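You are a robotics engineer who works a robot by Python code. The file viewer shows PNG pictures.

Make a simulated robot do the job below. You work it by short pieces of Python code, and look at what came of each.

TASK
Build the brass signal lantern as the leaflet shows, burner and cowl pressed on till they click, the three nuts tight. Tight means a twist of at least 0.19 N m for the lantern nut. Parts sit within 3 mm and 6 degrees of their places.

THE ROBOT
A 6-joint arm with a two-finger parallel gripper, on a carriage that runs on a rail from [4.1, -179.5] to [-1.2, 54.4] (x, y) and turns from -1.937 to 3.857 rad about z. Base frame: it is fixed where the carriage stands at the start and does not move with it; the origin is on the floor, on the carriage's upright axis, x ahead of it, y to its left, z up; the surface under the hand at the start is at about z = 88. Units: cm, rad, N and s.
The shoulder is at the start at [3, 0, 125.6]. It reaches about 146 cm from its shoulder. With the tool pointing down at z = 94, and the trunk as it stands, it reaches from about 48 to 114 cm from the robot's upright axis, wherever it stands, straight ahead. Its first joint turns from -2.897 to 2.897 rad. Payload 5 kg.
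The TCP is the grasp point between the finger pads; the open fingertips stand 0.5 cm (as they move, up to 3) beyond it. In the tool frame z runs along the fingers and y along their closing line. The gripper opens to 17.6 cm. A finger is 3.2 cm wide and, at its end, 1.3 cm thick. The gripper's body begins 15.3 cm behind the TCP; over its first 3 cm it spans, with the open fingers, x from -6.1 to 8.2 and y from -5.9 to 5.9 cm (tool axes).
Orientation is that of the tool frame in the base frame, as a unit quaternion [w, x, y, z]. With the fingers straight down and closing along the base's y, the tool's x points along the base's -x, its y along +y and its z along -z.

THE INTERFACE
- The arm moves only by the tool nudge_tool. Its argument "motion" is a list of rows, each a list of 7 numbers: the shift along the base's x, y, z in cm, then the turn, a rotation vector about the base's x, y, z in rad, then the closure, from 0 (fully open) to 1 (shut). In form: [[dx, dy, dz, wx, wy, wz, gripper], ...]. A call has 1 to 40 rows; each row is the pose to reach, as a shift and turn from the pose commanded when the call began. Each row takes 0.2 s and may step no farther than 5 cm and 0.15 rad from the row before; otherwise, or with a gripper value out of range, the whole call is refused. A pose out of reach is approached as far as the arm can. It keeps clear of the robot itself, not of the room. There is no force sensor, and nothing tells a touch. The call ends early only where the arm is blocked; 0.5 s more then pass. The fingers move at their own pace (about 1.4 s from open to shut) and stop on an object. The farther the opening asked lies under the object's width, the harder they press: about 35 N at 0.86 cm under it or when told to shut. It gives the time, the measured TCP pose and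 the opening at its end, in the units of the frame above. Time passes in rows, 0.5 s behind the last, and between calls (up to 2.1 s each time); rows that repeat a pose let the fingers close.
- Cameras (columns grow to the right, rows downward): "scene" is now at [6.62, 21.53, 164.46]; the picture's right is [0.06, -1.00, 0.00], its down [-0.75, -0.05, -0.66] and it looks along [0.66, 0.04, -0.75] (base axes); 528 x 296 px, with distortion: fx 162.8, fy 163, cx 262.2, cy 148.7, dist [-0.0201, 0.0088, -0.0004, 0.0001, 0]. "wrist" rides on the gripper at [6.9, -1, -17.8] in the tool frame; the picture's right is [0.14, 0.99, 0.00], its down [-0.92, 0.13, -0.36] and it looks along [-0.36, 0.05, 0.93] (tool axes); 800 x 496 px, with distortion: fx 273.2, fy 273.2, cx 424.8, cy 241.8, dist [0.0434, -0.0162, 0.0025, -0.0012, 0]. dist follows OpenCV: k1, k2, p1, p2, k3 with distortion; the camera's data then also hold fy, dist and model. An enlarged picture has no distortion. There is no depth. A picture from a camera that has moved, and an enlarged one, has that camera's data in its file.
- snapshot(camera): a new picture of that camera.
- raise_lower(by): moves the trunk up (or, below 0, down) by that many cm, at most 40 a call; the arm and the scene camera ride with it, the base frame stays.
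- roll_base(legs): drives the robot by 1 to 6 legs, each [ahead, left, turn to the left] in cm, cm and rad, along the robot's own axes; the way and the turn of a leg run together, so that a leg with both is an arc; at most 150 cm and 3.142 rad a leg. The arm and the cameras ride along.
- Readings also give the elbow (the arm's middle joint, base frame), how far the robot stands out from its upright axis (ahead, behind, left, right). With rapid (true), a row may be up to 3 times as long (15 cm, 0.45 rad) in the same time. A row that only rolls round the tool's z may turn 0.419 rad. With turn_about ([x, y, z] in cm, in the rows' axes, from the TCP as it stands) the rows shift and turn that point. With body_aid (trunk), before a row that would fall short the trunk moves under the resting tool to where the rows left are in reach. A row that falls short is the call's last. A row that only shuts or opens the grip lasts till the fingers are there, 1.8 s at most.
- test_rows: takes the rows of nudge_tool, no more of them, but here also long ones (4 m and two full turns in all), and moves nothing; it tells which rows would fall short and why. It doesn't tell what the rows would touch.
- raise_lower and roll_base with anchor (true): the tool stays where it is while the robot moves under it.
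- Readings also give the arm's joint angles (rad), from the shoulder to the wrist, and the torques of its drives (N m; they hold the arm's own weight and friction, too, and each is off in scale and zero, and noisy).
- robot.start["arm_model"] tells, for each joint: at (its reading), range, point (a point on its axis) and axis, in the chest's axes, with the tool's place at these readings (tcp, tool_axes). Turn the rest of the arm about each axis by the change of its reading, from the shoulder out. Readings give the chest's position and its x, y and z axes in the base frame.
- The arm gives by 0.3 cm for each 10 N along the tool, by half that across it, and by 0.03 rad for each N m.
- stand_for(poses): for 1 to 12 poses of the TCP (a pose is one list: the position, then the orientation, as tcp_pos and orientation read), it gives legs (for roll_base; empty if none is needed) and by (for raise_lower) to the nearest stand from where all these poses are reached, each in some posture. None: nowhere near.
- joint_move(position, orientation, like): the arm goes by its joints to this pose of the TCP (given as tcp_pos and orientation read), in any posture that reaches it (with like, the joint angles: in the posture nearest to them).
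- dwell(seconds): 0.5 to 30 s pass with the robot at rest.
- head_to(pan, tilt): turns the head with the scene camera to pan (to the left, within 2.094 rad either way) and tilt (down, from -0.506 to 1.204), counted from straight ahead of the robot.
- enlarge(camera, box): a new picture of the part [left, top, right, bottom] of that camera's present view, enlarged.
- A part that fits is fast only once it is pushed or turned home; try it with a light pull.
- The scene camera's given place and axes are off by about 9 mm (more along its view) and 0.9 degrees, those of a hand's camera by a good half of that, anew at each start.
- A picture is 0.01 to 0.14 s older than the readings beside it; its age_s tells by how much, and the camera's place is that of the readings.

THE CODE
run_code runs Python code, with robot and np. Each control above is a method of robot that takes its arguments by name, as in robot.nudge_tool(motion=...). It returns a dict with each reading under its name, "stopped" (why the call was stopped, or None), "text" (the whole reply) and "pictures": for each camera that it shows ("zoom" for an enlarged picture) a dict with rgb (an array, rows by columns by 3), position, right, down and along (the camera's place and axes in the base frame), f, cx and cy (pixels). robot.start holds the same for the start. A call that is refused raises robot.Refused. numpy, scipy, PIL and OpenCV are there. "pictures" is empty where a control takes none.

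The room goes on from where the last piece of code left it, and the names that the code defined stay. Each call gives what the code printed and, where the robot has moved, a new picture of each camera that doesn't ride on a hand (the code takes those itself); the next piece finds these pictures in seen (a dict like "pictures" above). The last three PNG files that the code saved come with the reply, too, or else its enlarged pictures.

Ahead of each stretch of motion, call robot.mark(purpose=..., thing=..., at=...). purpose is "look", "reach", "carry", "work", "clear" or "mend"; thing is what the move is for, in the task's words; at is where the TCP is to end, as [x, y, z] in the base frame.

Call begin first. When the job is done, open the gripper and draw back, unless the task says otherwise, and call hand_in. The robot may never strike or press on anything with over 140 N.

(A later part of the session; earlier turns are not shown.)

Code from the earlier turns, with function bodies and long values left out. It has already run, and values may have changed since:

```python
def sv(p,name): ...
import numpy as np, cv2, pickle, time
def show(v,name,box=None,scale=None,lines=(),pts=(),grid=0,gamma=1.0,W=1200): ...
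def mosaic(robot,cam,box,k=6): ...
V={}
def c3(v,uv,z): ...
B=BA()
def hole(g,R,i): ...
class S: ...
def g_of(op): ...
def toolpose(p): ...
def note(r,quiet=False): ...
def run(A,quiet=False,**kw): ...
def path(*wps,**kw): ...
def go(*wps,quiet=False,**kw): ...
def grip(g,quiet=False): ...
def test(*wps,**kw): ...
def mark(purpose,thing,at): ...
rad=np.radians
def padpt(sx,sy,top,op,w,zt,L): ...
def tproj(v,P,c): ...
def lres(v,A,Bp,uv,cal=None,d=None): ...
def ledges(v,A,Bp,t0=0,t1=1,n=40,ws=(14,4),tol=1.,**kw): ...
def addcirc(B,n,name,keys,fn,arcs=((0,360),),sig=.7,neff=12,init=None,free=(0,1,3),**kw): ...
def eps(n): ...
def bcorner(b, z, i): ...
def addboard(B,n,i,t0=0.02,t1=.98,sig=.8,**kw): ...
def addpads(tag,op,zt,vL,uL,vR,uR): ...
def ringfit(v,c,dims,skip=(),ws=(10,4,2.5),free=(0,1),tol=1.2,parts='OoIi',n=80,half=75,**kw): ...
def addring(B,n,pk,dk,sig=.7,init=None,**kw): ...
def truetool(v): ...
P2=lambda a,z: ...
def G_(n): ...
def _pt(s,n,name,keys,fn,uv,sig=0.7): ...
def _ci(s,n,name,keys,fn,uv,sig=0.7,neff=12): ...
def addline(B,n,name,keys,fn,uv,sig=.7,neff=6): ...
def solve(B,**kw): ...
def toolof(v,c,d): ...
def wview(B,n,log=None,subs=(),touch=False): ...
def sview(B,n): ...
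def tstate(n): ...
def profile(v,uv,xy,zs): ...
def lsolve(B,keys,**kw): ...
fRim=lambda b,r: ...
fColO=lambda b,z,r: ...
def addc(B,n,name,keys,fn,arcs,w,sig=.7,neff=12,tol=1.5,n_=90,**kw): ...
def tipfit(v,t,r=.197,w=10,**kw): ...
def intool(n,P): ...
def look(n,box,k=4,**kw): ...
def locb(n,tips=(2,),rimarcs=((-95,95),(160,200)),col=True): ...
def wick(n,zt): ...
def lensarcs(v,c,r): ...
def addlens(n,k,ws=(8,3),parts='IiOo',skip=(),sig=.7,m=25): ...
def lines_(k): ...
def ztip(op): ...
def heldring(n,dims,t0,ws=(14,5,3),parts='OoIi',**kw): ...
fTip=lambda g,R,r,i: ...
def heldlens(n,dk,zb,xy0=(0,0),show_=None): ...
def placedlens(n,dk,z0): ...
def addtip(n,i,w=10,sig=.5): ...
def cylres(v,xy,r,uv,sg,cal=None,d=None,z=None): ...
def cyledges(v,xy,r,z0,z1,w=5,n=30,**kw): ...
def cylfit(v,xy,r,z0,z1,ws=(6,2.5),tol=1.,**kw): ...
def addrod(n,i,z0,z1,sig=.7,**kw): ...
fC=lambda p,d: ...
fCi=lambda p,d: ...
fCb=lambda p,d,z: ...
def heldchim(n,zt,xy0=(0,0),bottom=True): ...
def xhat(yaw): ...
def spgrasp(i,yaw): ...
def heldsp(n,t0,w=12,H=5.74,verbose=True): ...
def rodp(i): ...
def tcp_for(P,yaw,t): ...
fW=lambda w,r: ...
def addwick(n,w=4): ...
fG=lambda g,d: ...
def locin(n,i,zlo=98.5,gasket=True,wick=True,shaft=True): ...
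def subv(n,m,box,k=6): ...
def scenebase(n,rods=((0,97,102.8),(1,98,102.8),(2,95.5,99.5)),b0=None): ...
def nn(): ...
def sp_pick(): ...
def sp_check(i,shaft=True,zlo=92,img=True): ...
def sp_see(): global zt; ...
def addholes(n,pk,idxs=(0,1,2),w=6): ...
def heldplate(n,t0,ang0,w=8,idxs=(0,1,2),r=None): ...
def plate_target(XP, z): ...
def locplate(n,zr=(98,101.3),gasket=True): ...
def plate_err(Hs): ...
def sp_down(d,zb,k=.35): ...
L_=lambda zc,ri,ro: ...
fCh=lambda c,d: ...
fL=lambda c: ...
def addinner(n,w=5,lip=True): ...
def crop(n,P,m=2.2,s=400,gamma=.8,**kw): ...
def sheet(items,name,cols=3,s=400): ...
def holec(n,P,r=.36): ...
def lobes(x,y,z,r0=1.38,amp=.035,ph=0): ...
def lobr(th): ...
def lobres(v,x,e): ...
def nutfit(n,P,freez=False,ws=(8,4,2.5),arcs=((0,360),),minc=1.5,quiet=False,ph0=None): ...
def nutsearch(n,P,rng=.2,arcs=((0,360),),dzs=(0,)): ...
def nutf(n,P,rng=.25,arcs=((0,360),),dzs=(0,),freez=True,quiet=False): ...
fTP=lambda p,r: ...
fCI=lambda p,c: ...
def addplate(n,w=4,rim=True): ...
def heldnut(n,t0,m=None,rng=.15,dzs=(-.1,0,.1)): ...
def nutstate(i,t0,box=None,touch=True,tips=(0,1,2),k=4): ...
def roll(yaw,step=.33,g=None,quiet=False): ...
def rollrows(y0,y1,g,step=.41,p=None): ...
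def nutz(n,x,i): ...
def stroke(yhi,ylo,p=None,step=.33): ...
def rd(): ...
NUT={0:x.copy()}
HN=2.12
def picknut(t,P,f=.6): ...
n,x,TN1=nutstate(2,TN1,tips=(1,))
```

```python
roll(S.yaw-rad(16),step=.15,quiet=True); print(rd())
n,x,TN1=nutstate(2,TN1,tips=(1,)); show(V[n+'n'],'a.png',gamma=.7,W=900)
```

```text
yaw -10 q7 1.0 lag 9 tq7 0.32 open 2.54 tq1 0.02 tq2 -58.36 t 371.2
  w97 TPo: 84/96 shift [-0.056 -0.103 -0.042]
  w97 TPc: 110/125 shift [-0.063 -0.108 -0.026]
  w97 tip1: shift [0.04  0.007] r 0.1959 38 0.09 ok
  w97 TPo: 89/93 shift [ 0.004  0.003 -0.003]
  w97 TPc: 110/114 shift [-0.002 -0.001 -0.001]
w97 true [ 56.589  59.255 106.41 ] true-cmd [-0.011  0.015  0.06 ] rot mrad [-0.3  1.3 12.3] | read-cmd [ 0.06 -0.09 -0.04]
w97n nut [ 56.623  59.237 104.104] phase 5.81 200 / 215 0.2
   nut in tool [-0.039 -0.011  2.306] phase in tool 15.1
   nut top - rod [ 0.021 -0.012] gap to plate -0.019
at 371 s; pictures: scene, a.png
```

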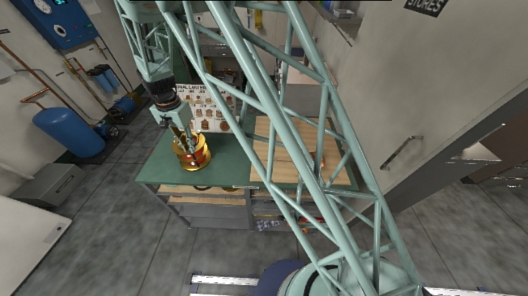

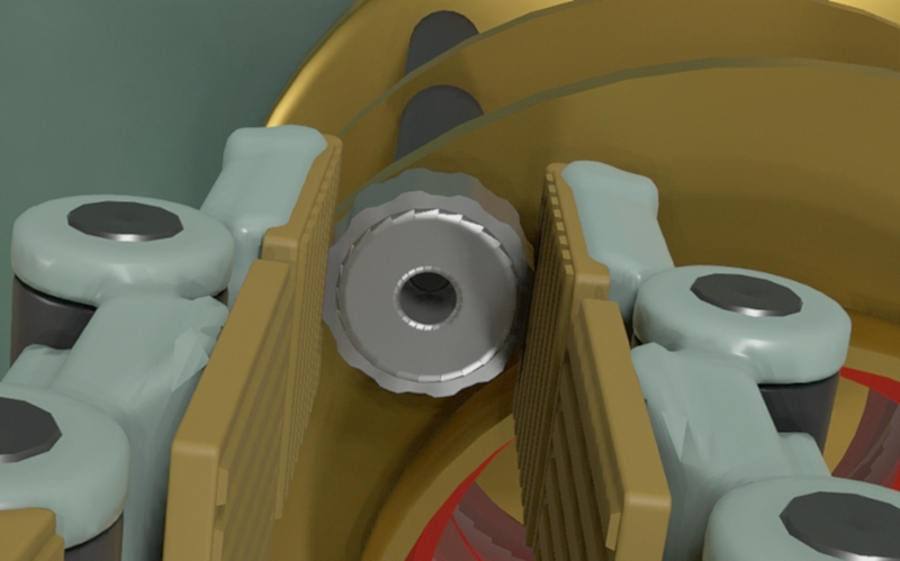

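```python
mark('clear','lantern nut',S.p)
grip(g_of(4.2))
n,x,_=nutstate(2,TN1,touch=False,tips=(1,)); NUT[2]=x.copy()
PB=np.array([75.953,-26.54,89.94]); yawB=rad(135); hov=np.r_[PB[:2],PB[2]+.55+2.95]
wp=[dict(p=S.p+[0,0,4.5],b=3,v=14),dict(p=[hov[0]-1.2,hov[1]+6,102],yaw=yawB-.1,b=6),dict(p=hov+[0,0,2.5],yaw=yawB,b=2),dict(p=hov,v=8)]
test(*wp); print(path(*wp)); show(V['w34b'],'a.png',W=700); show(V['w34a'],'b.png',W=700)
```

```text
t=371.9 cmd=[ 56.6   59.24 106.35] yaw=-10.0 meas=[ 56.572  59.219 106.519] err=[-0.028 -0.021  0.169] rot_err(mrad)=[ 1.2  3.  -0.2] tcp=[56.55, 59.14, 106.4] open=4.2 stopped=None
   q=[-0.834, 0.705, 0.0, 1.717, 0.003, 0.719, 1.009] tq=[-0.03, -57.86, 1.65, -15.83, 0.36, -0.2, 0.05] chest=125.61
  w98 TPo: 91/108 shift [ 0.01  -0.039  0.019]
  w98 TPc: 105/130 shift [ 0.01  -0.047  0.011]
  w98 tip1: shift [0.029 0.007] r 0.1957 39 0.1 ok
  w98 TPo: 94/97 shift [0.002 0.001 0.001]
  w98 TPc: 111/122 shift [-0.002 -0.003 -0.001]
w98 true [ 56.595  59.224 106.38 ] true-cmd [-0.005 -0.016  0.03 ] rot mrad [-0.4  1.8  2. ] | read-cmd [-0.05 -0.1   0.05]
w98n nut [ 56.627  59.233 104.118] phase 5.83 240 / 240 0.12
   nut in tool [-0.034  0.017  2.262] phase in tool 15.71
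   nut top - rod [ 0.025 -0.016] gap to plate -0.005
27 rows: every row is in reach
[[ 56.6    59.24  107.036  -0.175   0.761]
 [ 56.603  59.225 108.952  -0.174   0.761]
 [ 56.842  58.175 110.528  -0.142   0.761]
 [ 57.322  56.065 110.498  -0.078   0.761]
 [ 58.061  52.818 110.138   0.021   0.761]
 [ 59.014  48.631 109.673   0.149   0.761]
 [ 59.975  44.408 109.205   0.277   0.761]
 [ 60.936  40.185 108.736   0.406   0.761]
 [ 61.897  35.962 108.268   0.535   0.761]
 [ 62.858  31.739 107.799   0.663   0.761]
 [ 63.819  27.516 107.331   0.792   0.761]
 [ 64.779  23.293 106.862   0.921   0.761]
 [ 65.74   19.069 106.394   1.049   0.761]
 [ 66.701  14.846 105.925   1.178   0.761]
 [ 67.662  10.623 105.457   1.307   0.761]
 [ 68.623   6.4   104.989   1.435   0.761]
 [ 69.584   2.177 104.52    1.564   0.761]
 [ 70.545  -2.046 104.052   1.693   0.761]
 [ 71.506  -6.269 103.583   1.821   0.761]
 [ 72.467 -10.492 103.115   1.95    0.761]
 [ 73.428 -14.715 102.646   2.079   0.761]
 [ 74.353 -18.816 101.937   2.2     0.761]
 [ 75.13  -22.443  99.961   2.286   0.761]
 [ 75.623 -24.888  97.609   2.329   0.761]
 [ 75.906 -26.303  95.893   2.352   0.761]
 [ 75.953 -26.54   94.126   2.356   0.761]
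 [ 75.953 -26.54   93.44    2.356   0.761]]
at 372 s; pictures: scene, a.png, b.png
```

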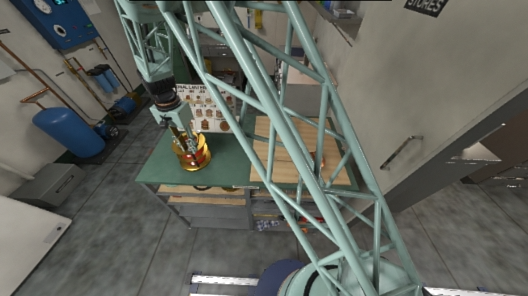

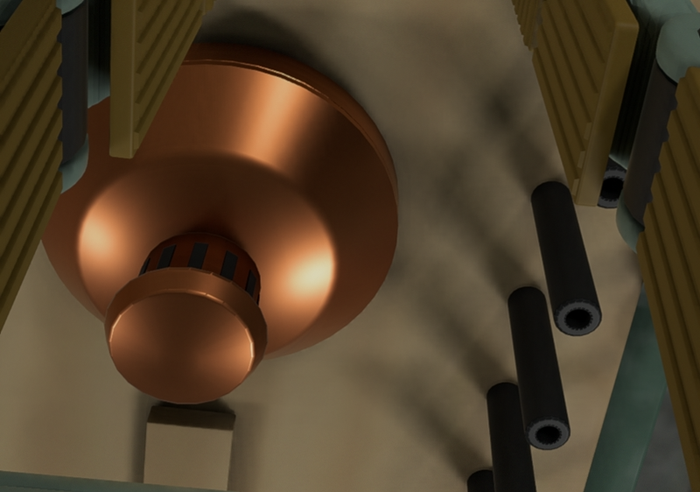

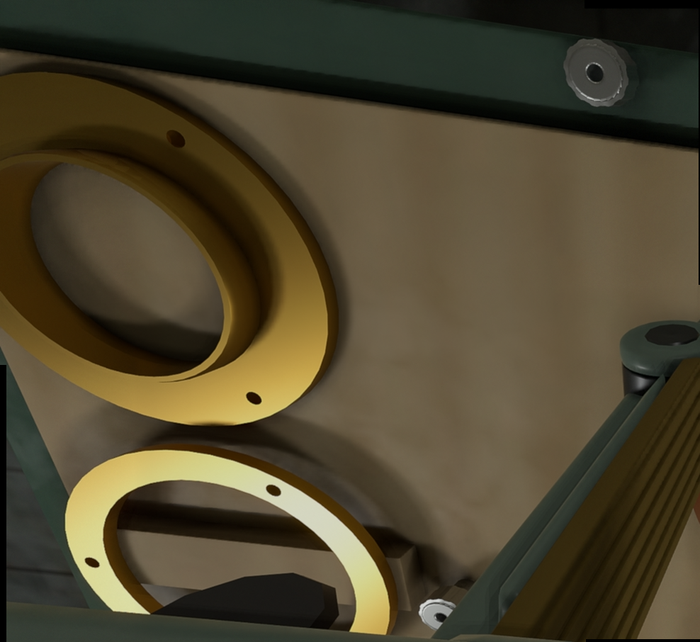

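```python
mark('reach','lantern nut',[hov[0],hov[1],92.07])
go(*wp); sv(S.w,'w.png')
n=nn(); look(n,[360,190,480,270],k=6); print(n); tstate(n)
x,e=nutf(n,PB,dzs=(0,)); t=intool(n,x); print(t)
x2,e=nutf(n,PB,freez=False); t2=intool(n,x2); print(t2)
show(V[n],'a.png',pts=[e],W=900)
```

```text
t=377.8 cmd=[ 75.953 -26.54   93.44 ] yaw=135.0 meas=[ 75.812 -26.512  93.381] err=[-0.141  0.028 -0.059] rot_err(mrad)=[-2.1 -1.8 -1.2] tcp=[75.82, -26.46, 93.44] open=4.2 stopped=None
   q=[0.347, 0.833, 0.0, 1.812, -0.003, 0.496, -2.698] tq=[-0.06, -60.58, 1.74, -11.05, 0.11, 0.07, -0.05] chest=125.61
w99
w99 true [ 75.834 -26.487  93.423] true-cmd [-0.119  0.053 -0.017] rot mrad [-1.7 -0.6 -2.1] | read-cmd [-0.133  0.08   0.   ]
w99 nut [ 75.892 -26.553  89.909] phase 25.11 240 / 240 0.12
[0.081 0.002 3.514]
w99 nut [ 75.9  -26.56  89.94] phase 25.11 240 / 240 0.17
[0.092 0.002 3.483]
at 378 s; pictures: scene, w.png, a.png
```

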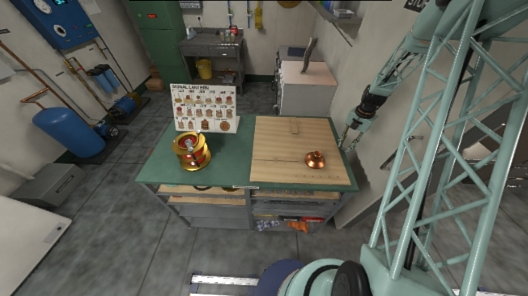

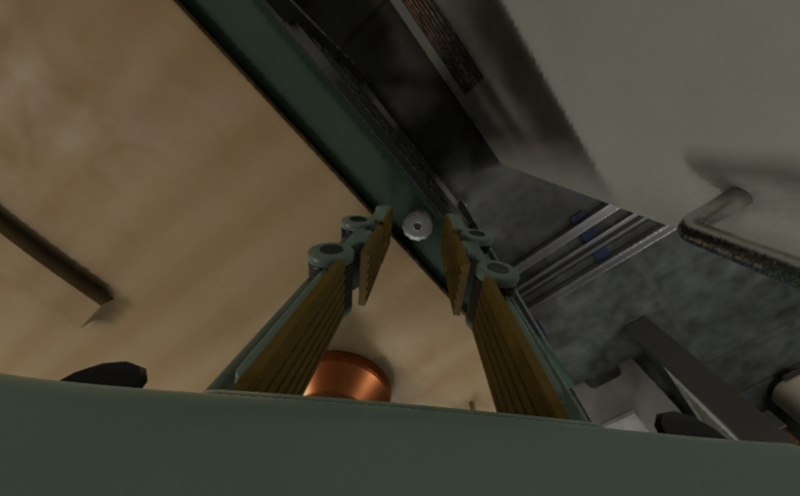

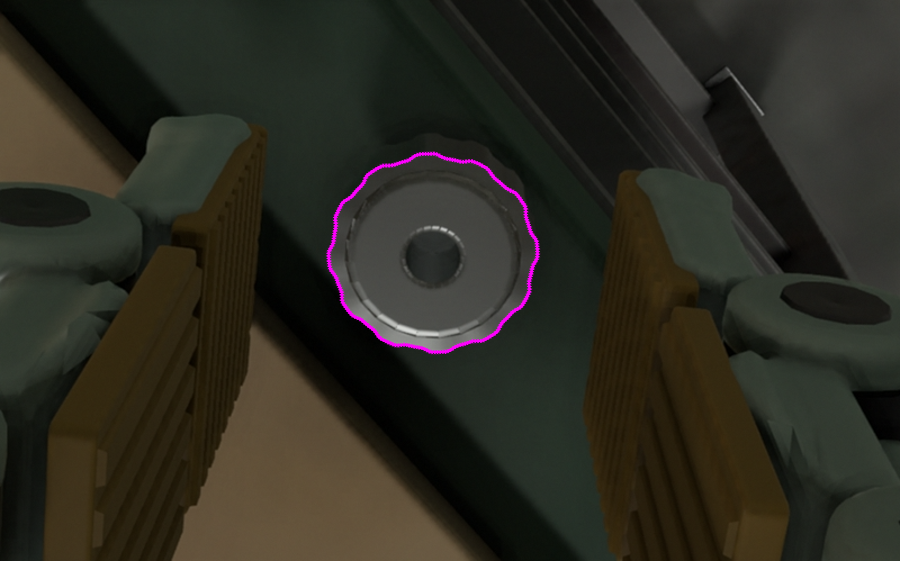

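```python
n,TN=picknut((t+t2)/2,PB,f=.5)
```

```text
t=379.5 cmd=[ 75.982 -26.58   92.071] yaw=135.0 meas=[ 75.818 -26.714  92.008] err=[-0.164 -0.135 -0.064] rot_err(mrad)=[-1.7  0.9  0.4] tcp=[75.96, -26.49, 92.07] open=2.56 stopped=None
   q=[0.349, 0.852, 0.0, 1.81, -0.005, 0.48, -2.7] tq=[-0.36, -62.5, 2.13, -11.28, 0.18, -0.16, 0.05] chest=125.61
w100
w100 true [ 75.922 -26.573  92.049] true-cmd [-0.06   0.006 -0.022] rot mrad [-1.   0.4 -1.6] | read-cmd [-0.022  0.09  -0.001]
w100 nut [ 75.915 -26.561  89.923] phase 26.09 209 / 230 0.29
   nut in tool [-0.014 -0.006  2.126] phase in tool 11.18
at 380 s; pictures: scene, a.png
```

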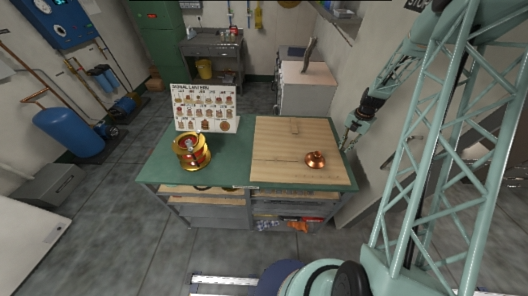

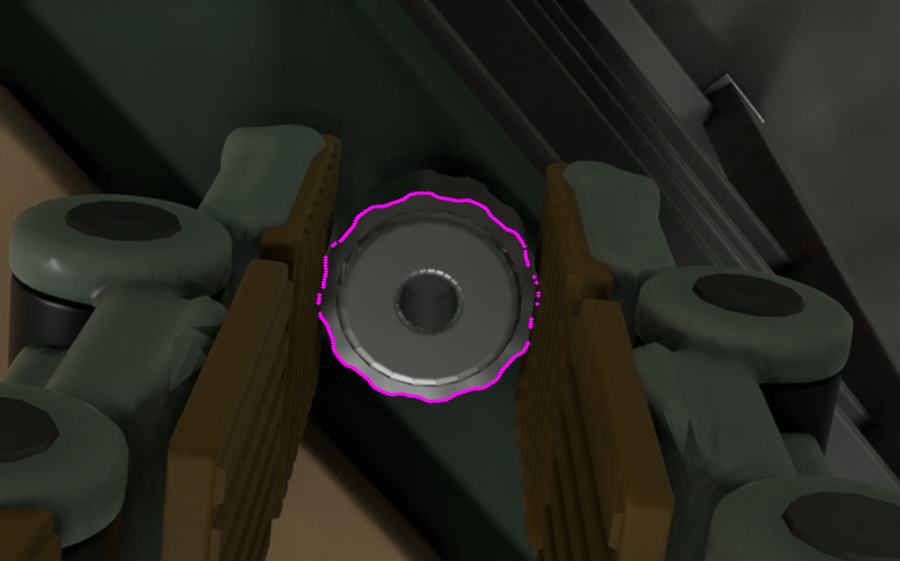

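```python
r1=rodp(1); yaw1=rad(217.5)
tg=tcp_for(r1+[0,0,.45+HN],yaw1,TN); print(tg)
wp=[dict(p=S.p+[0,0,8],v=16,b=5),dict(p=[tg[0]+3,tg[1]-22,111.5],yaw=yaw1-.3,b=10),dict(p=tg+[0,0,2.8],yaw=yaw1,b=2.2),dict(p=tg,v=7)]
test(*wp); print(path(*wp)[[3,5,7,9,-9,-7,-5,-3]])
mark('carry','lantern nut',tg-[0,0,1.3])
go(*wp); sv(S.w,'w.png')
def addnuts(n,idx):
    for i in idx:
        v=V[n];P=np.r_[rodp(i)[:2],104.12];u=v.proj(P)
        if not(60<u[0]<v.img.shape[1]-60 and 60<u[1]<v.img.shape[0]-60): continue
        x,e=nutf(n,P,rng=.15,freez=False); print('    nut',i,'shift',x[:2]-P[:2])
        if len(e)>150: B.pt(n,'nut%d'%i,['base','Rrod'],lambda g,R,i=i:np.r_[hole(g,R,i)[:2],104.12],v.proj(x[:3]),.7)
n,x,TN1=nutstate(1,TN,touch=False,tips=()); addnuts(n,(0,2)); lsolve(B,['d:'+n]); p,R=tstate(n); bot=p+R@(TN1+[0,0,HN]); d=bot-rodp(1); print('nut bottom - rod tip',d)
show(V[n],'a.png',pts=eps(n),gamma=.8)
```

```text
[ 62.691  70.536 107.92 ]
30 rows: every row is in reach
[[ 75.728 -24.729  99.961   2.384   0.909]
 [ 74.827 -18.153 101.354   2.484   0.909]
 [ 73.662  -9.649 102.647   2.613   0.909]
 [ 72.497  -1.146 103.941   2.742   0.909]
 [ 65.5    49.942 111.11    3.512   0.909]
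 [ 64.327  58.54  111.146   3.633   0.909]
 [ 63.228  66.598 110.86    3.742   0.909]
 [ 62.71   70.399 110.068   3.794   0.909]]
t=385.9 cmd=[ 62.691  70.536 107.92 ] yaw=217.5 meas=[ 62.776  70.516 108.028] err=[ 0.085 -0.02   0.108] rot_err(mrad)=[2.9 0.5 2.9] tcp=[62.73, 70.68, 107.81] open=2.56 stopped=None
   q=[-0.867, 0.848, 0.0, 1.349, 0.002, 0.942, -2.93] tq=[0.41, -70.65, 2.38, -17.76, 0.21, 0.16, -0.05] chest=125.61
  w101 TPo: 78/112 shift [-0.058  0.033 -0.005]
  w101 TPc: 63/126 shift [-0.067  0.012 -0.006]
  w101 TPo: 87/96 shift [0.003 0.006 0.001]
  w101 TPc: 96/110 shift [-0.004 -0.004  0.002]
w101 true [ 62.807  70.604 107.91 ] true-cmd [ 0.116  0.068 -0.01 ] rot mrad [ 1.8 -0.3  3.2] | read-cmd [ 0.039  0.144 -0.11 ]
w101n nut [ 62.788  70.598 105.761] phase 18.9 190 / 218 0.31
   nut in tool [-0.022 -0.004  2.149] phase in tool 11.22
   nut top - rod [0.112 0.066] gap to plate 1.638
w101 true [ 62.807  70.604 107.91 ] true-cmd [ 0.116  0.068 -0.01 ] rot mrad [ 1.8 -0.3  3.2] | read-cmd [ 0.039  0.144 -0.11 ]
nut bottom - rod tip [0.112 0.07  0.417]
at 386 s; pictures: scene, w.png, a.png
```

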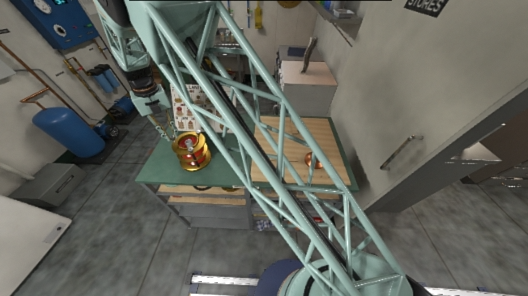

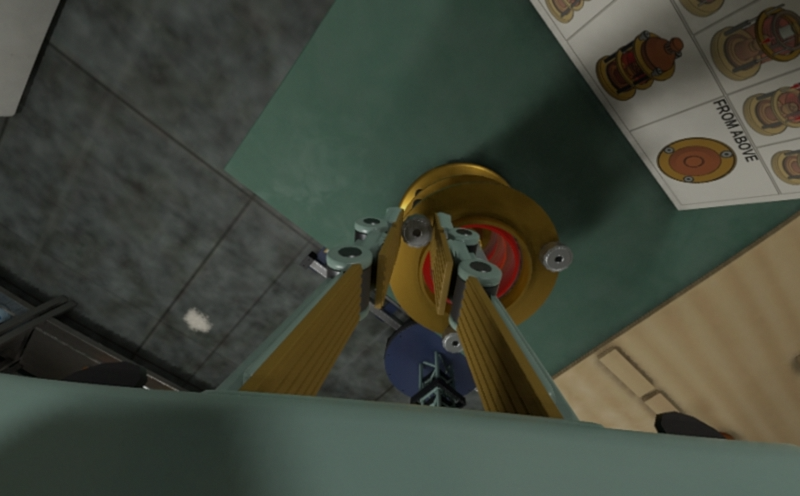

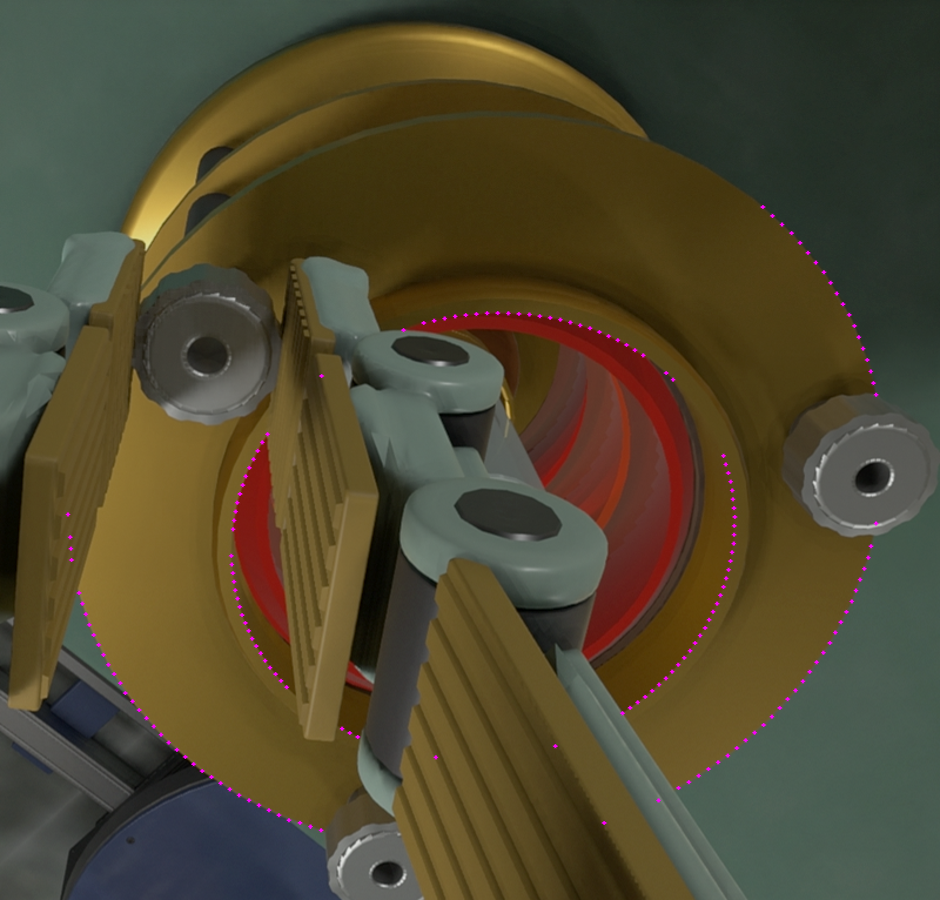

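```python
go(dict(p=S.p-np.r_[d[:2]*.55,.25],v=2))
n,x,TN1=nutstate(1,TN1,box=[370,150,600,375],touch=False,tips=()); addnuts(n,(0,)); lsolve(B,['d:'+n]); p,R=tstate(n); bot=p+R@(TN1+[0,0,HN]); d=bot-rodp(1); print('nut bottom - rod tip',d)
show(V[n],'a.png',pts=eps(n),gamma=.8,W=700)
```

```text
t=386.5 cmd=[ 62.629  70.498 107.67 ] yaw=217.5 meas=[ 62.674  70.525 107.822] err=[0.045 0.027 0.151] rot_err(mrad)=[ 0.9 -0.8  2.1] tcp=[62.62, 70.72, 107.69] open=2.56 stopped=None
   q=[-0.869, 0.848, 0.0, 1.353, 0.002, 0.939, -2.93] tq=[-0.05, -67.26, 2.16, -18.15, 0.28, 0.11, -0.06] chest=125.61
  w102 TPo: 78/112 shift [-0.064  0.092 -0.018]
  w102 TPc: 62/131 shift [-0.068  0.08  -0.011]
  w102 TPo: 89/95 shift [ 0.003  0.004 -0.001]
  w102 TPc: 97/110 shift [-0.002 -0.002  0.001]
w102 true [ 62.714  70.57  107.767] true-cmd [0.085 0.073 0.096] rot mrad [ 0.9 -0.8  3. ] | read-cmd [-0.009  0.222  0.02 ]
w102n nut [ 62.692  70.559 105.606] phase 18.86 202 / 240 0.31
   nut in tool [-0.027 -0.004  2.16 ] phase in tool 11.19
   nut top - rod [0.015 0.027] gap to plate 1.483
w102 nut [ 69.421  59.652 104.12 ] phase 4.04 240 / 240 0.09
    nut 0 shift [0.011 0.023]
w102 true [ 62.719  70.57  107.768] true-cmd [0.09  0.072 0.098] rot mrad [ 0.9 -1.2  1.8] | read-cmd [-0.009  0.222  0.02 ]
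nut bottom - rod tip [0.025 0.029 0.264]
at 386 s; pictures: scene, a.png
```

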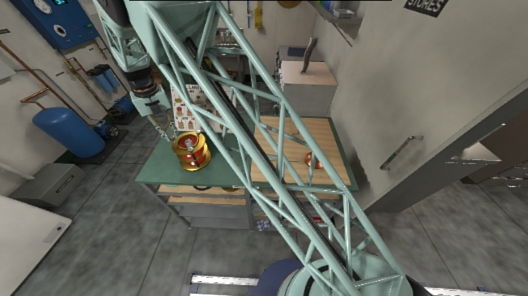

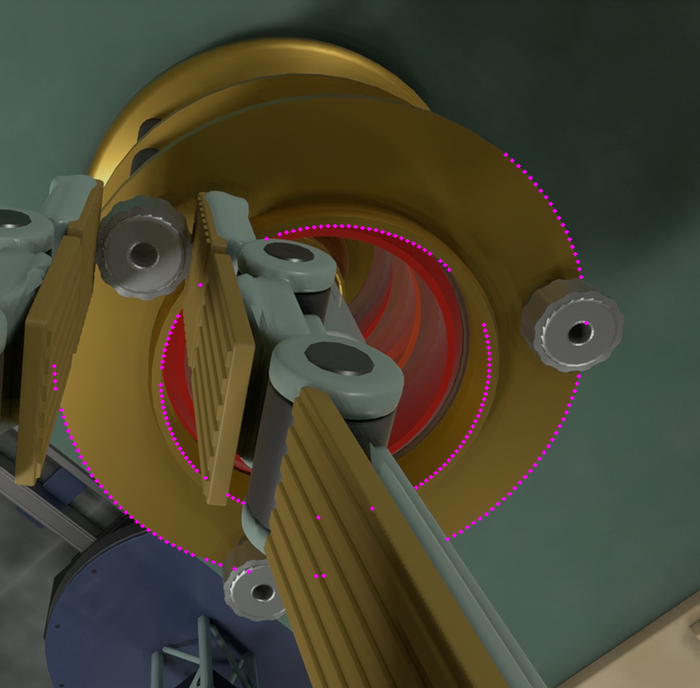

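```python
go(dict(p=np.r_[S.p[:2]+[.01,.0],106.38],v=1.5))
n,x,TN1=nutstate(1,TN1,box=[370,150,600,375],tips=()); nutz(n,x,1); show(V[n+'n'],'a.png',gamma=.7,W=900)
```

```text
t=387.7 cmd=[ 62.639  70.498 106.38 ] yaw=217.5 meas=[ 62.664  70.447 106.603] err=[ 0.025 -0.051  0.223] rot_err(mrad)=[ 2.2 -1.3  2. ] tcp=[62.63, 70.65, 106.69] open=2.52 stopped=None
   q=[-0.869, 0.859, 0.0, 1.36, 0.0, 0.923, -2.929] tq=[-0.83, -65.41, 1.96, -15.83, 0.48, 0.19, -0.06] chest=125.62
  w103 TPo: 82/112 shift [-0.055  0.088 -0.007]
  w103 TPc: 63/134 shift [-0.061  0.068 -0.006]
  w103 TPo: 90/100 shift [ 0.002  0.004 -0.001]
  w103 TPc: 96/107 shift [-0.001 -0.004  0.001]
w103 true [ 62.701  70.518 106.663] true-cmd [0.062 0.02  0.283] rot mrad [ 1.1 -1.3  2.8] | read-cmd [-0.009  0.152  0.31 ]
w103n nut [ 62.679  70.514 104.484] phase 19.82 190 / 203 0.23
   nut in tool [-0.023 -0.01   2.179] phase in tool 12.17
   nut top - rod [ 0.003 -0.018] gap to plate 0.36
   gap by axis 0.387 side [ 0.01  -0.012]
at 388 s; pictures: scene, a.png
```

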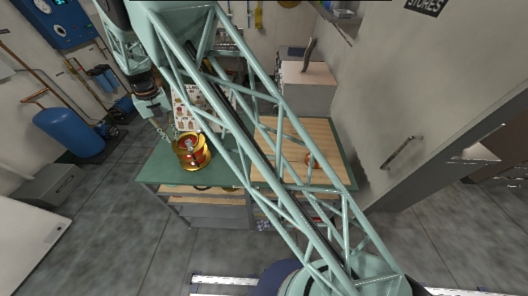

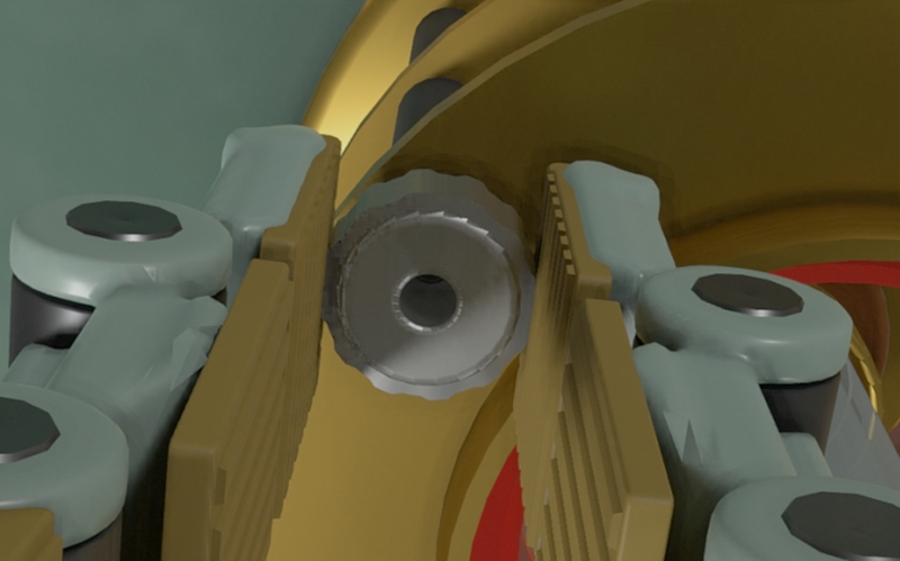

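```python
mark('work','lantern nut',[62.66,70.52,106.35])
roll(rad(-118)); print(rd())
n,x,TN1=nutstate(1,TN1,tips=()); nutz(n,x,1); show(V[n+'n'],'a.png',gamma=.7,W=900)
```

```text
t=392.2 cmd=[ 62.639  70.498 106.38 ] yaw=-118.0 meas=[ 62.515  70.424 106.493] err=[-0.124 -0.074  0.113] rot_err(mrad)=[ 2.3 -0.8  1.5] tcp=[62.7, 70.52, 106.46] open=2.39 stopped=None
   q=[-0.867, 0.859, 0.0, 1.361, 0.002, 0.922, 2.927] tq=[-0.32, -65.63, 1.89, -17.09, 0.3, 0.6, -0.05] chest=125.61
yaw -118 q7 2.927 lag -1 tq7 -0.05 open 2.39 tq1 -0.32 tq2 -65.63 t 392.2
  w104 TPo: 68/98 shift [-0.019  0.063 -0.031]
  w104 TPc: 78/108 shift [-0.044  0.051 -0.021]
  w104 TPo: 70/76 shift [ 0.007  0.    -0.004]
  w104 TPc: 95/104 shift [-0.005 -0.004  0.002]
w104 true [ 62.676  70.477 106.527] true-cmd [ 0.037 -0.02   0.147] rot mrad [0.1 0.2 1.3] | read-cmd [0.061 0.022 0.08 ]
w104n nut [ 62.679  70.507 104.388] phase 24.72 183 / 240 0.24
   nut in tool [ 0.028 -0.01   2.139] phase in tool 22.64
   nut top - rod [ 0.003 -0.025] gap to plate 0.264
   gap by axis 0.324 side [ 0.012 -0.006]
at 392 s; pictures: scene, a.png
```

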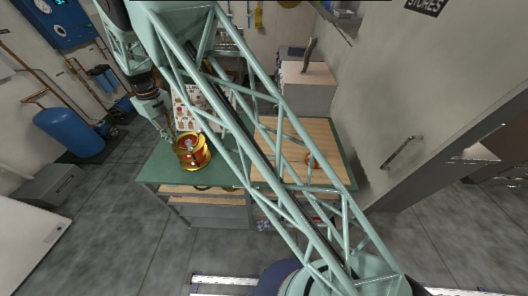

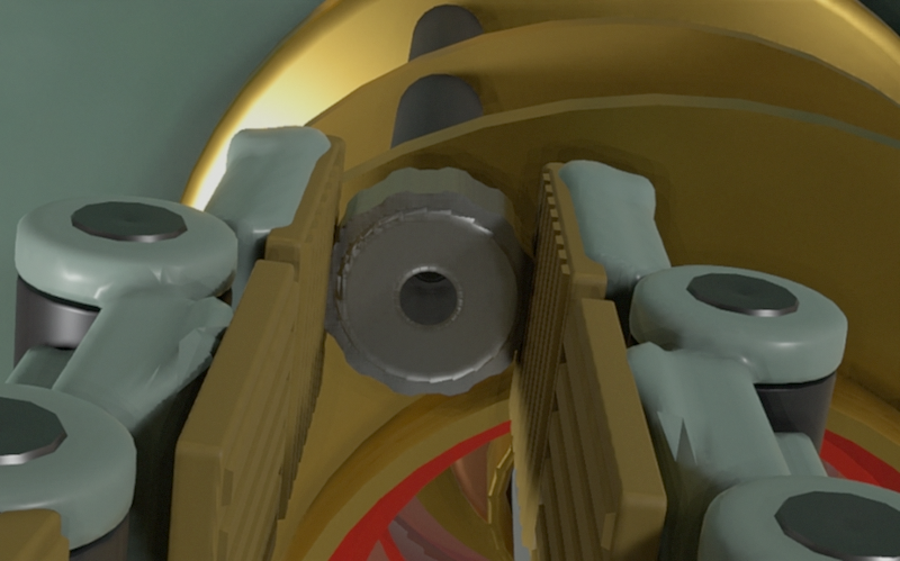

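```python
for k in range(3):
    stroke(rad(197),rad(-118),p=np.r_[62.665,70.52,106.35] if k==0 else None); print(rd())
    if S.r['joint torques'][6]>.15 or S.r['opening']>2.7 or S.r['opening']<2.2: break
n,x,TN1=nutstate(1,np.array([0,-.01,2.2]),tips=()); nutz(n,x,1); show(V[n+'n'],'a.png',gamma=.7,W=900)
```

```text
t=402.0 cmd=[ 62.665  70.52  106.35 ] yaw=-118.0 meas=[ 62.675  70.346 106.256] err=[ 0.01  -0.174 -0.094] rot_err(mrad)=[-0.9 -0.2  1.7] tcp=[62.66, 70.57, 106.13] open=2.39 stopped=None
   q=[-0.869, 0.86, 0.0, 1.36, 0.0, 0.92, 2.927] tq=[0.26, -71.9, 2.38, -18.87, 0.38, -0.5, -0.01] chest=125.61
yaw -118 q7 2.927 lag 1 tq7 -0.01 open 2.39 tq1 0.26 tq2 -71.9 t 402.0
t=411.8 cmd=[ 62.665  70.52  106.35 ] yaw=-118.0 meas=[ 62.683  70.358 106.266] err=[ 0.018 -0.162 -0.084] rot_err(mrad)=[-0.8  0.5  1.8] tcp=[62.68, 70.59, 106.14] open=2.39 stopped=None
   q=[-0.869, 0.86, 0.0, 1.36, 0.0, 0.922, 2.927] tq=[0.22, -73.93, 1.7, -19.84, 0.18, -0.22, -0.12] chest=125.61
yaw -118 q7 2.927 lag 1 tq7 -0.12 open 2.39 tq1 0.22 tq2 -73.93 t 411.8
t=421.6 cmd=[ 62.665  70.52  106.35 ] yaw=-118.0 meas=[ 62.714  70.46  106.446] err=[ 0.049 -0.06   0.096] rot_err(mrad)=[-1.7  1.9  2.8] tcp=[62.63, 70.55, 106.45] open=2.39 stopped=None
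   q=[-0.869, 0.862, 0.0, 1.356, 0.0, 0.927, 2.927] tq=[0.17, -69.26, 1.72, -17.76, 0.09, -0.12, -0.05] chest=125.61
yaw -118 q7 2.927 lag 1 tq7 -0.05 open 2.39 tq1 0.17 tq2 -69.26 t 421.6
  w105 TPo: 67/99 shift [-0.037 -0.015 -0.003]
  w105 TPc: 83/114 shift [-0.05  -0.026  0.   ]
  w105 TPo: 69/79 shift [ 0.004  0.002 -0.002]
  w105 TPc: 96/104 shift [-0.004 -0.004  0.001]
w105 true [ 62.718  70.539 106.433] true-cmd [0.053 0.019 0.083] rot mrad [-2.3  1.7  2.3] | read-cmd [-0.035  0.03   0.1  ]
w105n nut [ 62.691  70.516 104.129] phase 9.68 191 / 206 0.24
   nut in tool [-0.027 -0.011  2.304] phase in tool 7.54
   nut top - rod [ 0.015 -0.017] gap to plate 0.006
   gap by axis 0.029 side [ 0.019 -0.009]
at 422 s; pictures: scene, a.png
```

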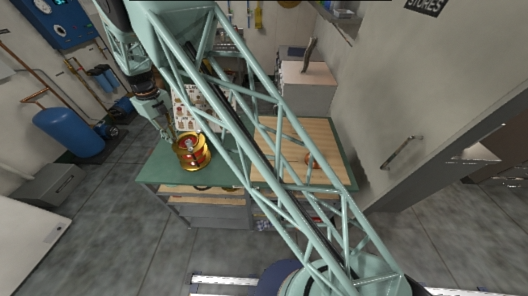

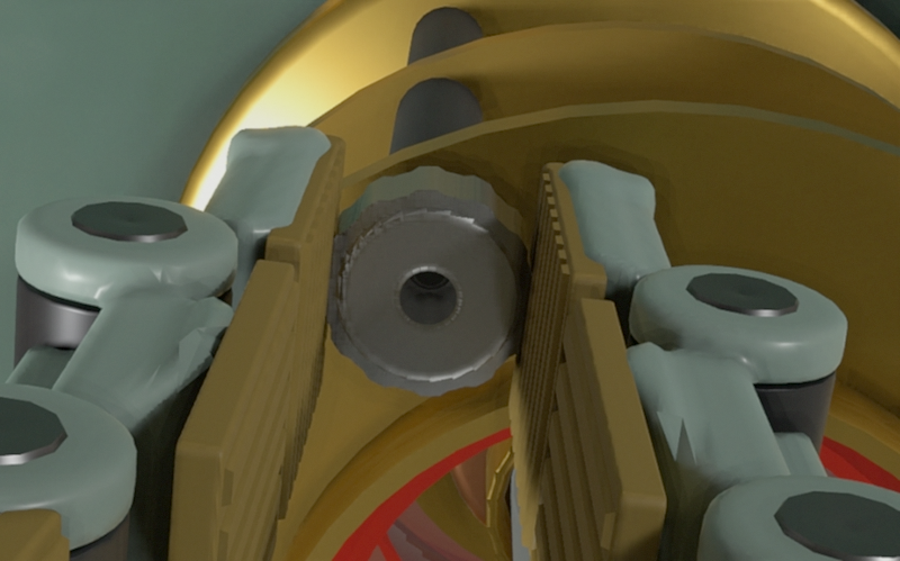

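```python
stroke(rad(197),rad(8)); print(rd())
while S.yaw>rad(-100) and S.r['opening']<2.47:
    roll(S.yaw-rad(13),step=.15,quiet=True); print(rd())
n,x,TN1=nutstate(1,TN1,tips=()); nutz(n,x,1); show(V[n+'n'],'a.png',gamma=.7,W=900)
```

```text
t=429.9 cmd=[ 62.665  70.52  106.35 ] yaw=8.0 meas=[ 62.73   70.47  106.371] err=[ 0.065 -0.05   0.021] rot_err(mrad)=[0.2 2.9 2.8] tcp=[62.82, 70.51, 106.32] open=2.39 stopped=None
   q=[-0.867, 0.862, 0.0, 1.356, 0.002, 0.927, 0.726] tq=[0.22, -71.54, 2.05, -19.73, 0.28, -0.07, 0.08] chest=125.61
yaw 8 q7 0.726 lag 1 tq7 0.08 open 2.39 tq1 0.22 tq2 -71.54 t 429.9
yaw -5 q7 0.948 lag 8 tq7 0.17 open 2.45 tq1 -2.08 tq2 -71.39 t 430.7
yaw -18 q7 1.176 lag 7 tq7 0.35 open 2.49 tq1 0.68 tq2 -71.62 t 431.4
  w106 TPo: 104/125 shift [ 0.046 -0.021 -0.003]
  w106 TPc: 91/141 shift [ 0.041 -0.037 -0.001]
  w106 TPo: 101/110 shift [-0.     0.004 -0.002]
  w106 TPc: 96/115 shift [ 0.    -0.004  0.003]
w106 true [ 62.674  70.569 106.359] true-cmd [0.009 0.049 0.009] rot mrad [-4.6  0.3  8.4] | read-cmd [ 0.115  0.    -0.02 ]
w106n nut [ 62.711  70.53  104.099] phase 11.83 218 / 228 0.17
   nut in tool [-0.044 -0.015  2.26 ] phase in tool 29.35
   nut top - rod [ 0.035 -0.002] gap to plate -0.025
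   gap by axis 0.071 side [0.002 0.007]
at 431 s; pictures: scene, a.png
```

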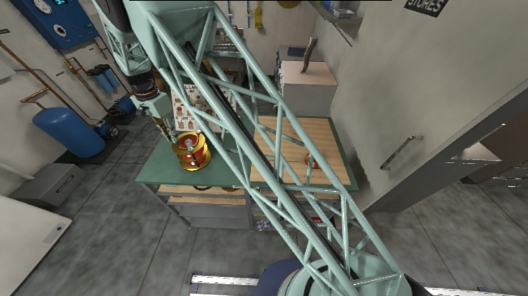

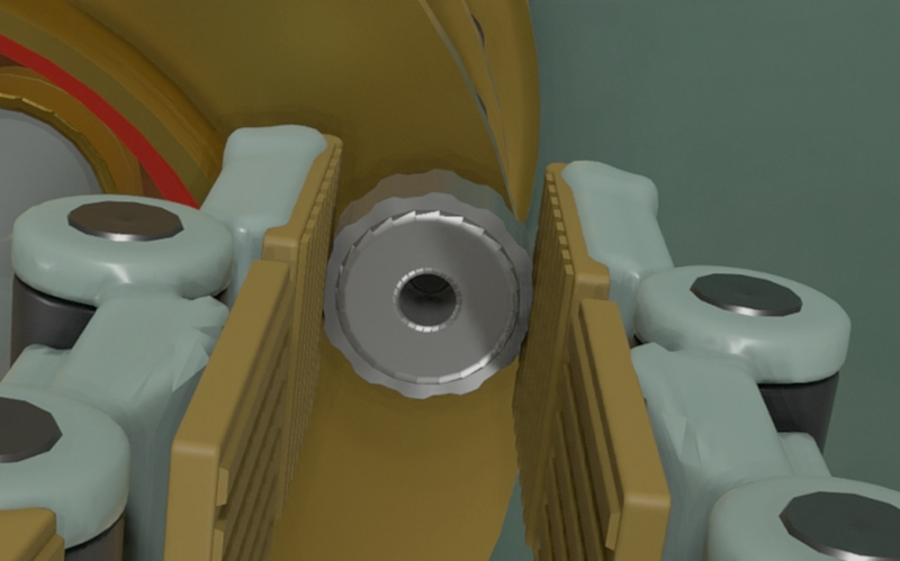

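```python
mark('clear','lantern nut',S.p)
grip(g_of(4.2))
n,x,_=nutstate(1,TN1,touch=False,tips=()); NUT[1]=x.copy()
show(V['w89K'],'a.png',W=1100,grid=50,gamma=.8); show(V['w75K'],'b.png',W=600,gamma=.8)
m='s'+n[1:]; V[m]=mosaic(robot,'scene',[275,135,363,184],k=6); sview(B,m); show(V[m],'c.png',W=1100,gamma=.9)
```

```text
t=432.7 cmd=[ 62.665  70.52  106.35 ] yaw=-18.0 meas=[ 62.753  70.523 106.324] err=[ 0.088  0.003 -0.026] rot_err(mrad)=[-3.5  0.  -1.1] tcp=[62.79, 70.52, 106.33] open=4.2 stopped=None
   q=[-0.869, 0.862, 0.0, 1.354, -0.002, 0.927, 1.185] tq=[-0.22, -69.44, 2.22, -17.7, 0.13, 0.03, -0.08] chest=125.61
  w107 TPo: 111/124 shift [ 0.053 -0.009 -0.022]
  w107 TPc: 100/129 shift [ 0.054 -0.02  -0.01 ]
  w107 TPo: 112/115 shift [ 0.     0.003 -0.002]
  w107 TPc: 109/121 shift [ 0.002 -0.004  0.004]
w107 true [ 62.683  70.568 106.37 ] true-cmd [0.018 0.048 0.02 ] rot mrad [-4.6  1.4 -0.4] | read-cmd [ 0.125  0.    -0.02 ]
w107n nut [ 62.706  70.531 104.105] phase 11.72 238 / 240 0.14
   nut in tool [-0.033 -0.018  2.265] phase in tool 29.74
   nut top - rod [ 0.03  -0.001] gap to plate -0.018
at 433 s; pictures: scene, a.png, b.png, c.png
```

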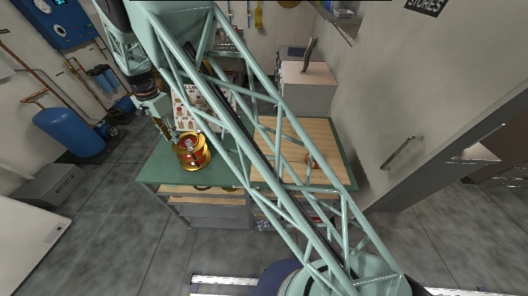

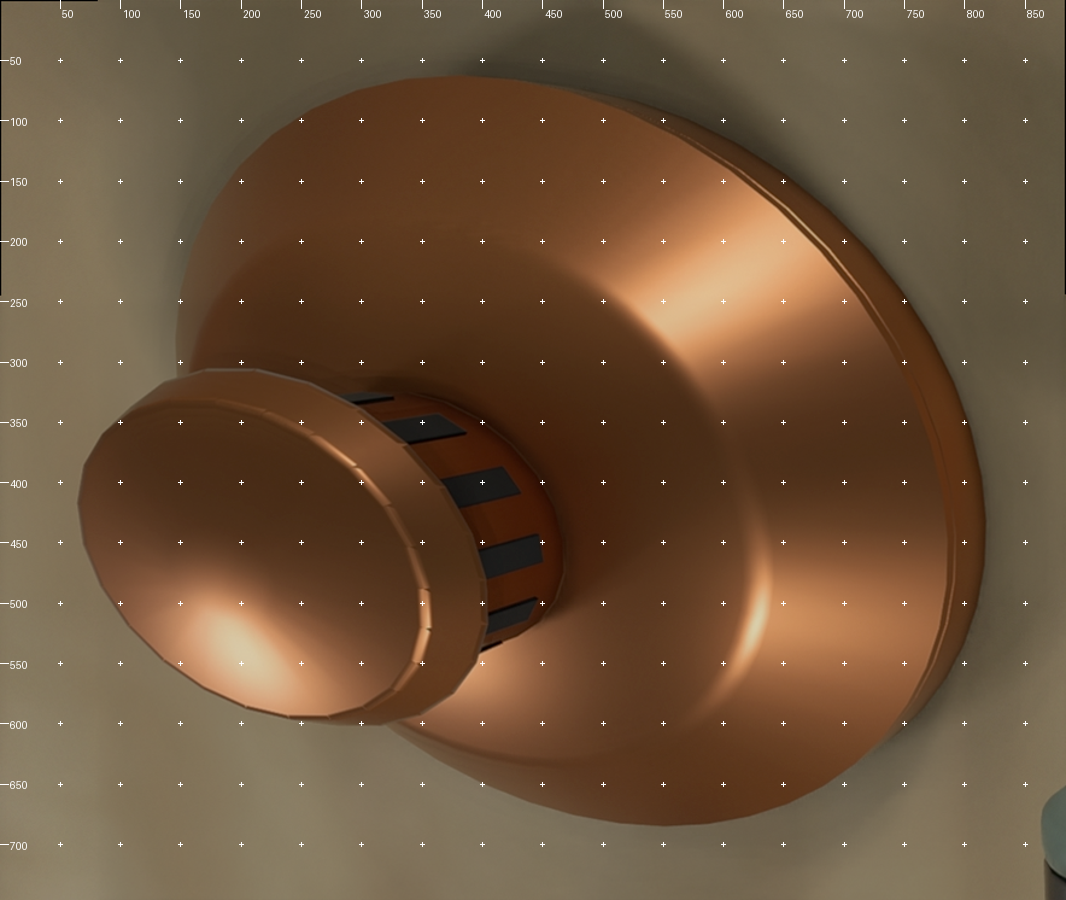

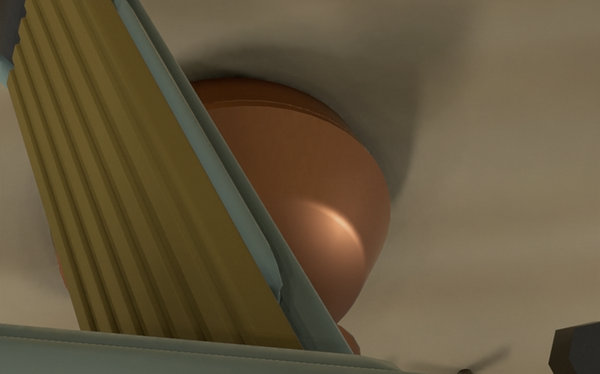

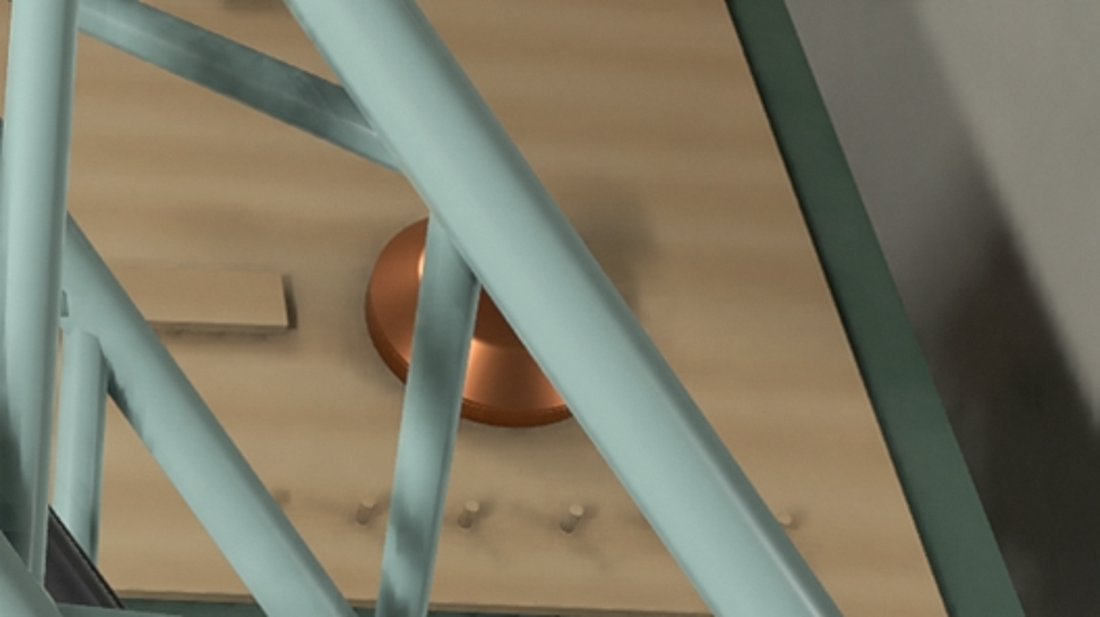

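```python
v=V['w89K']
bot=c3(v,[[650,150],[700,205],[760,285],[800,355],[817,430],[805,520],[770,590]],88.65); print('bottom',bot)
for z in(89.4,89.7,90.0): print('skirt top',c3(v,[[380,63],[250,92],[185,158],[150,260],[520,88],[640,165],[740,290],[790,480],[700,660],[560,684],[430,663]],z))
for z in(94,95,96,97): print('cap low',c3(v,[[215,306],[300,340],[380,420],[404,500],[398,540],[375,575],[320,600]],z),'cap top',c3(v,[[65,416],[85,360],[150,330],[290,385],[352,500],[340,570],[250,594],[135,545]],z),'neck',c3(v,[[330,325],[400,350],[450,415],[468,470],[455,510]],z-3))
it=[]
for m_ in ['w34b','w27b','w1','w0']:
    try: it.append((m_,crop(m_,np.array([bot[0],bot[1],92.]),m=9,s=560)[0]))
    except Exception as ex: print(m_,ex)
sheet(it,'a.png',cols=2,s=560)
```

```text
bottom [65.896 -6.804 88.65   6.041]
skirt top [66.121 -6.832 89.4    6.154]
skirt top [65.902 -6.922 89.7    6.071]
skirt top [65.684 -7.011 90.     5.988]
cap low [66.559 -6.729 94.     2.418] cap top [67.137 -6.489 94.     2.187] neck [67.375 -6.352 91.     2.069]
cap low [65.619 -7.111 95.     2.282] cap top [66.164 -6.885 95.     2.064] neck [66.531 -6.697 92.     1.969]
cap low [64.678 -7.493 96.     2.146] cap top [65.191 -7.28  96.     1.941] neck [65.688 -7.042 93.     1.87 ]
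cap low [63.738 -7.875 97.     2.01 ] cap top [64.218 -7.675 97.     1.818] neck [64.844 -7.386 94.     1.77 ]
at 433 s; pictures: a.png
```

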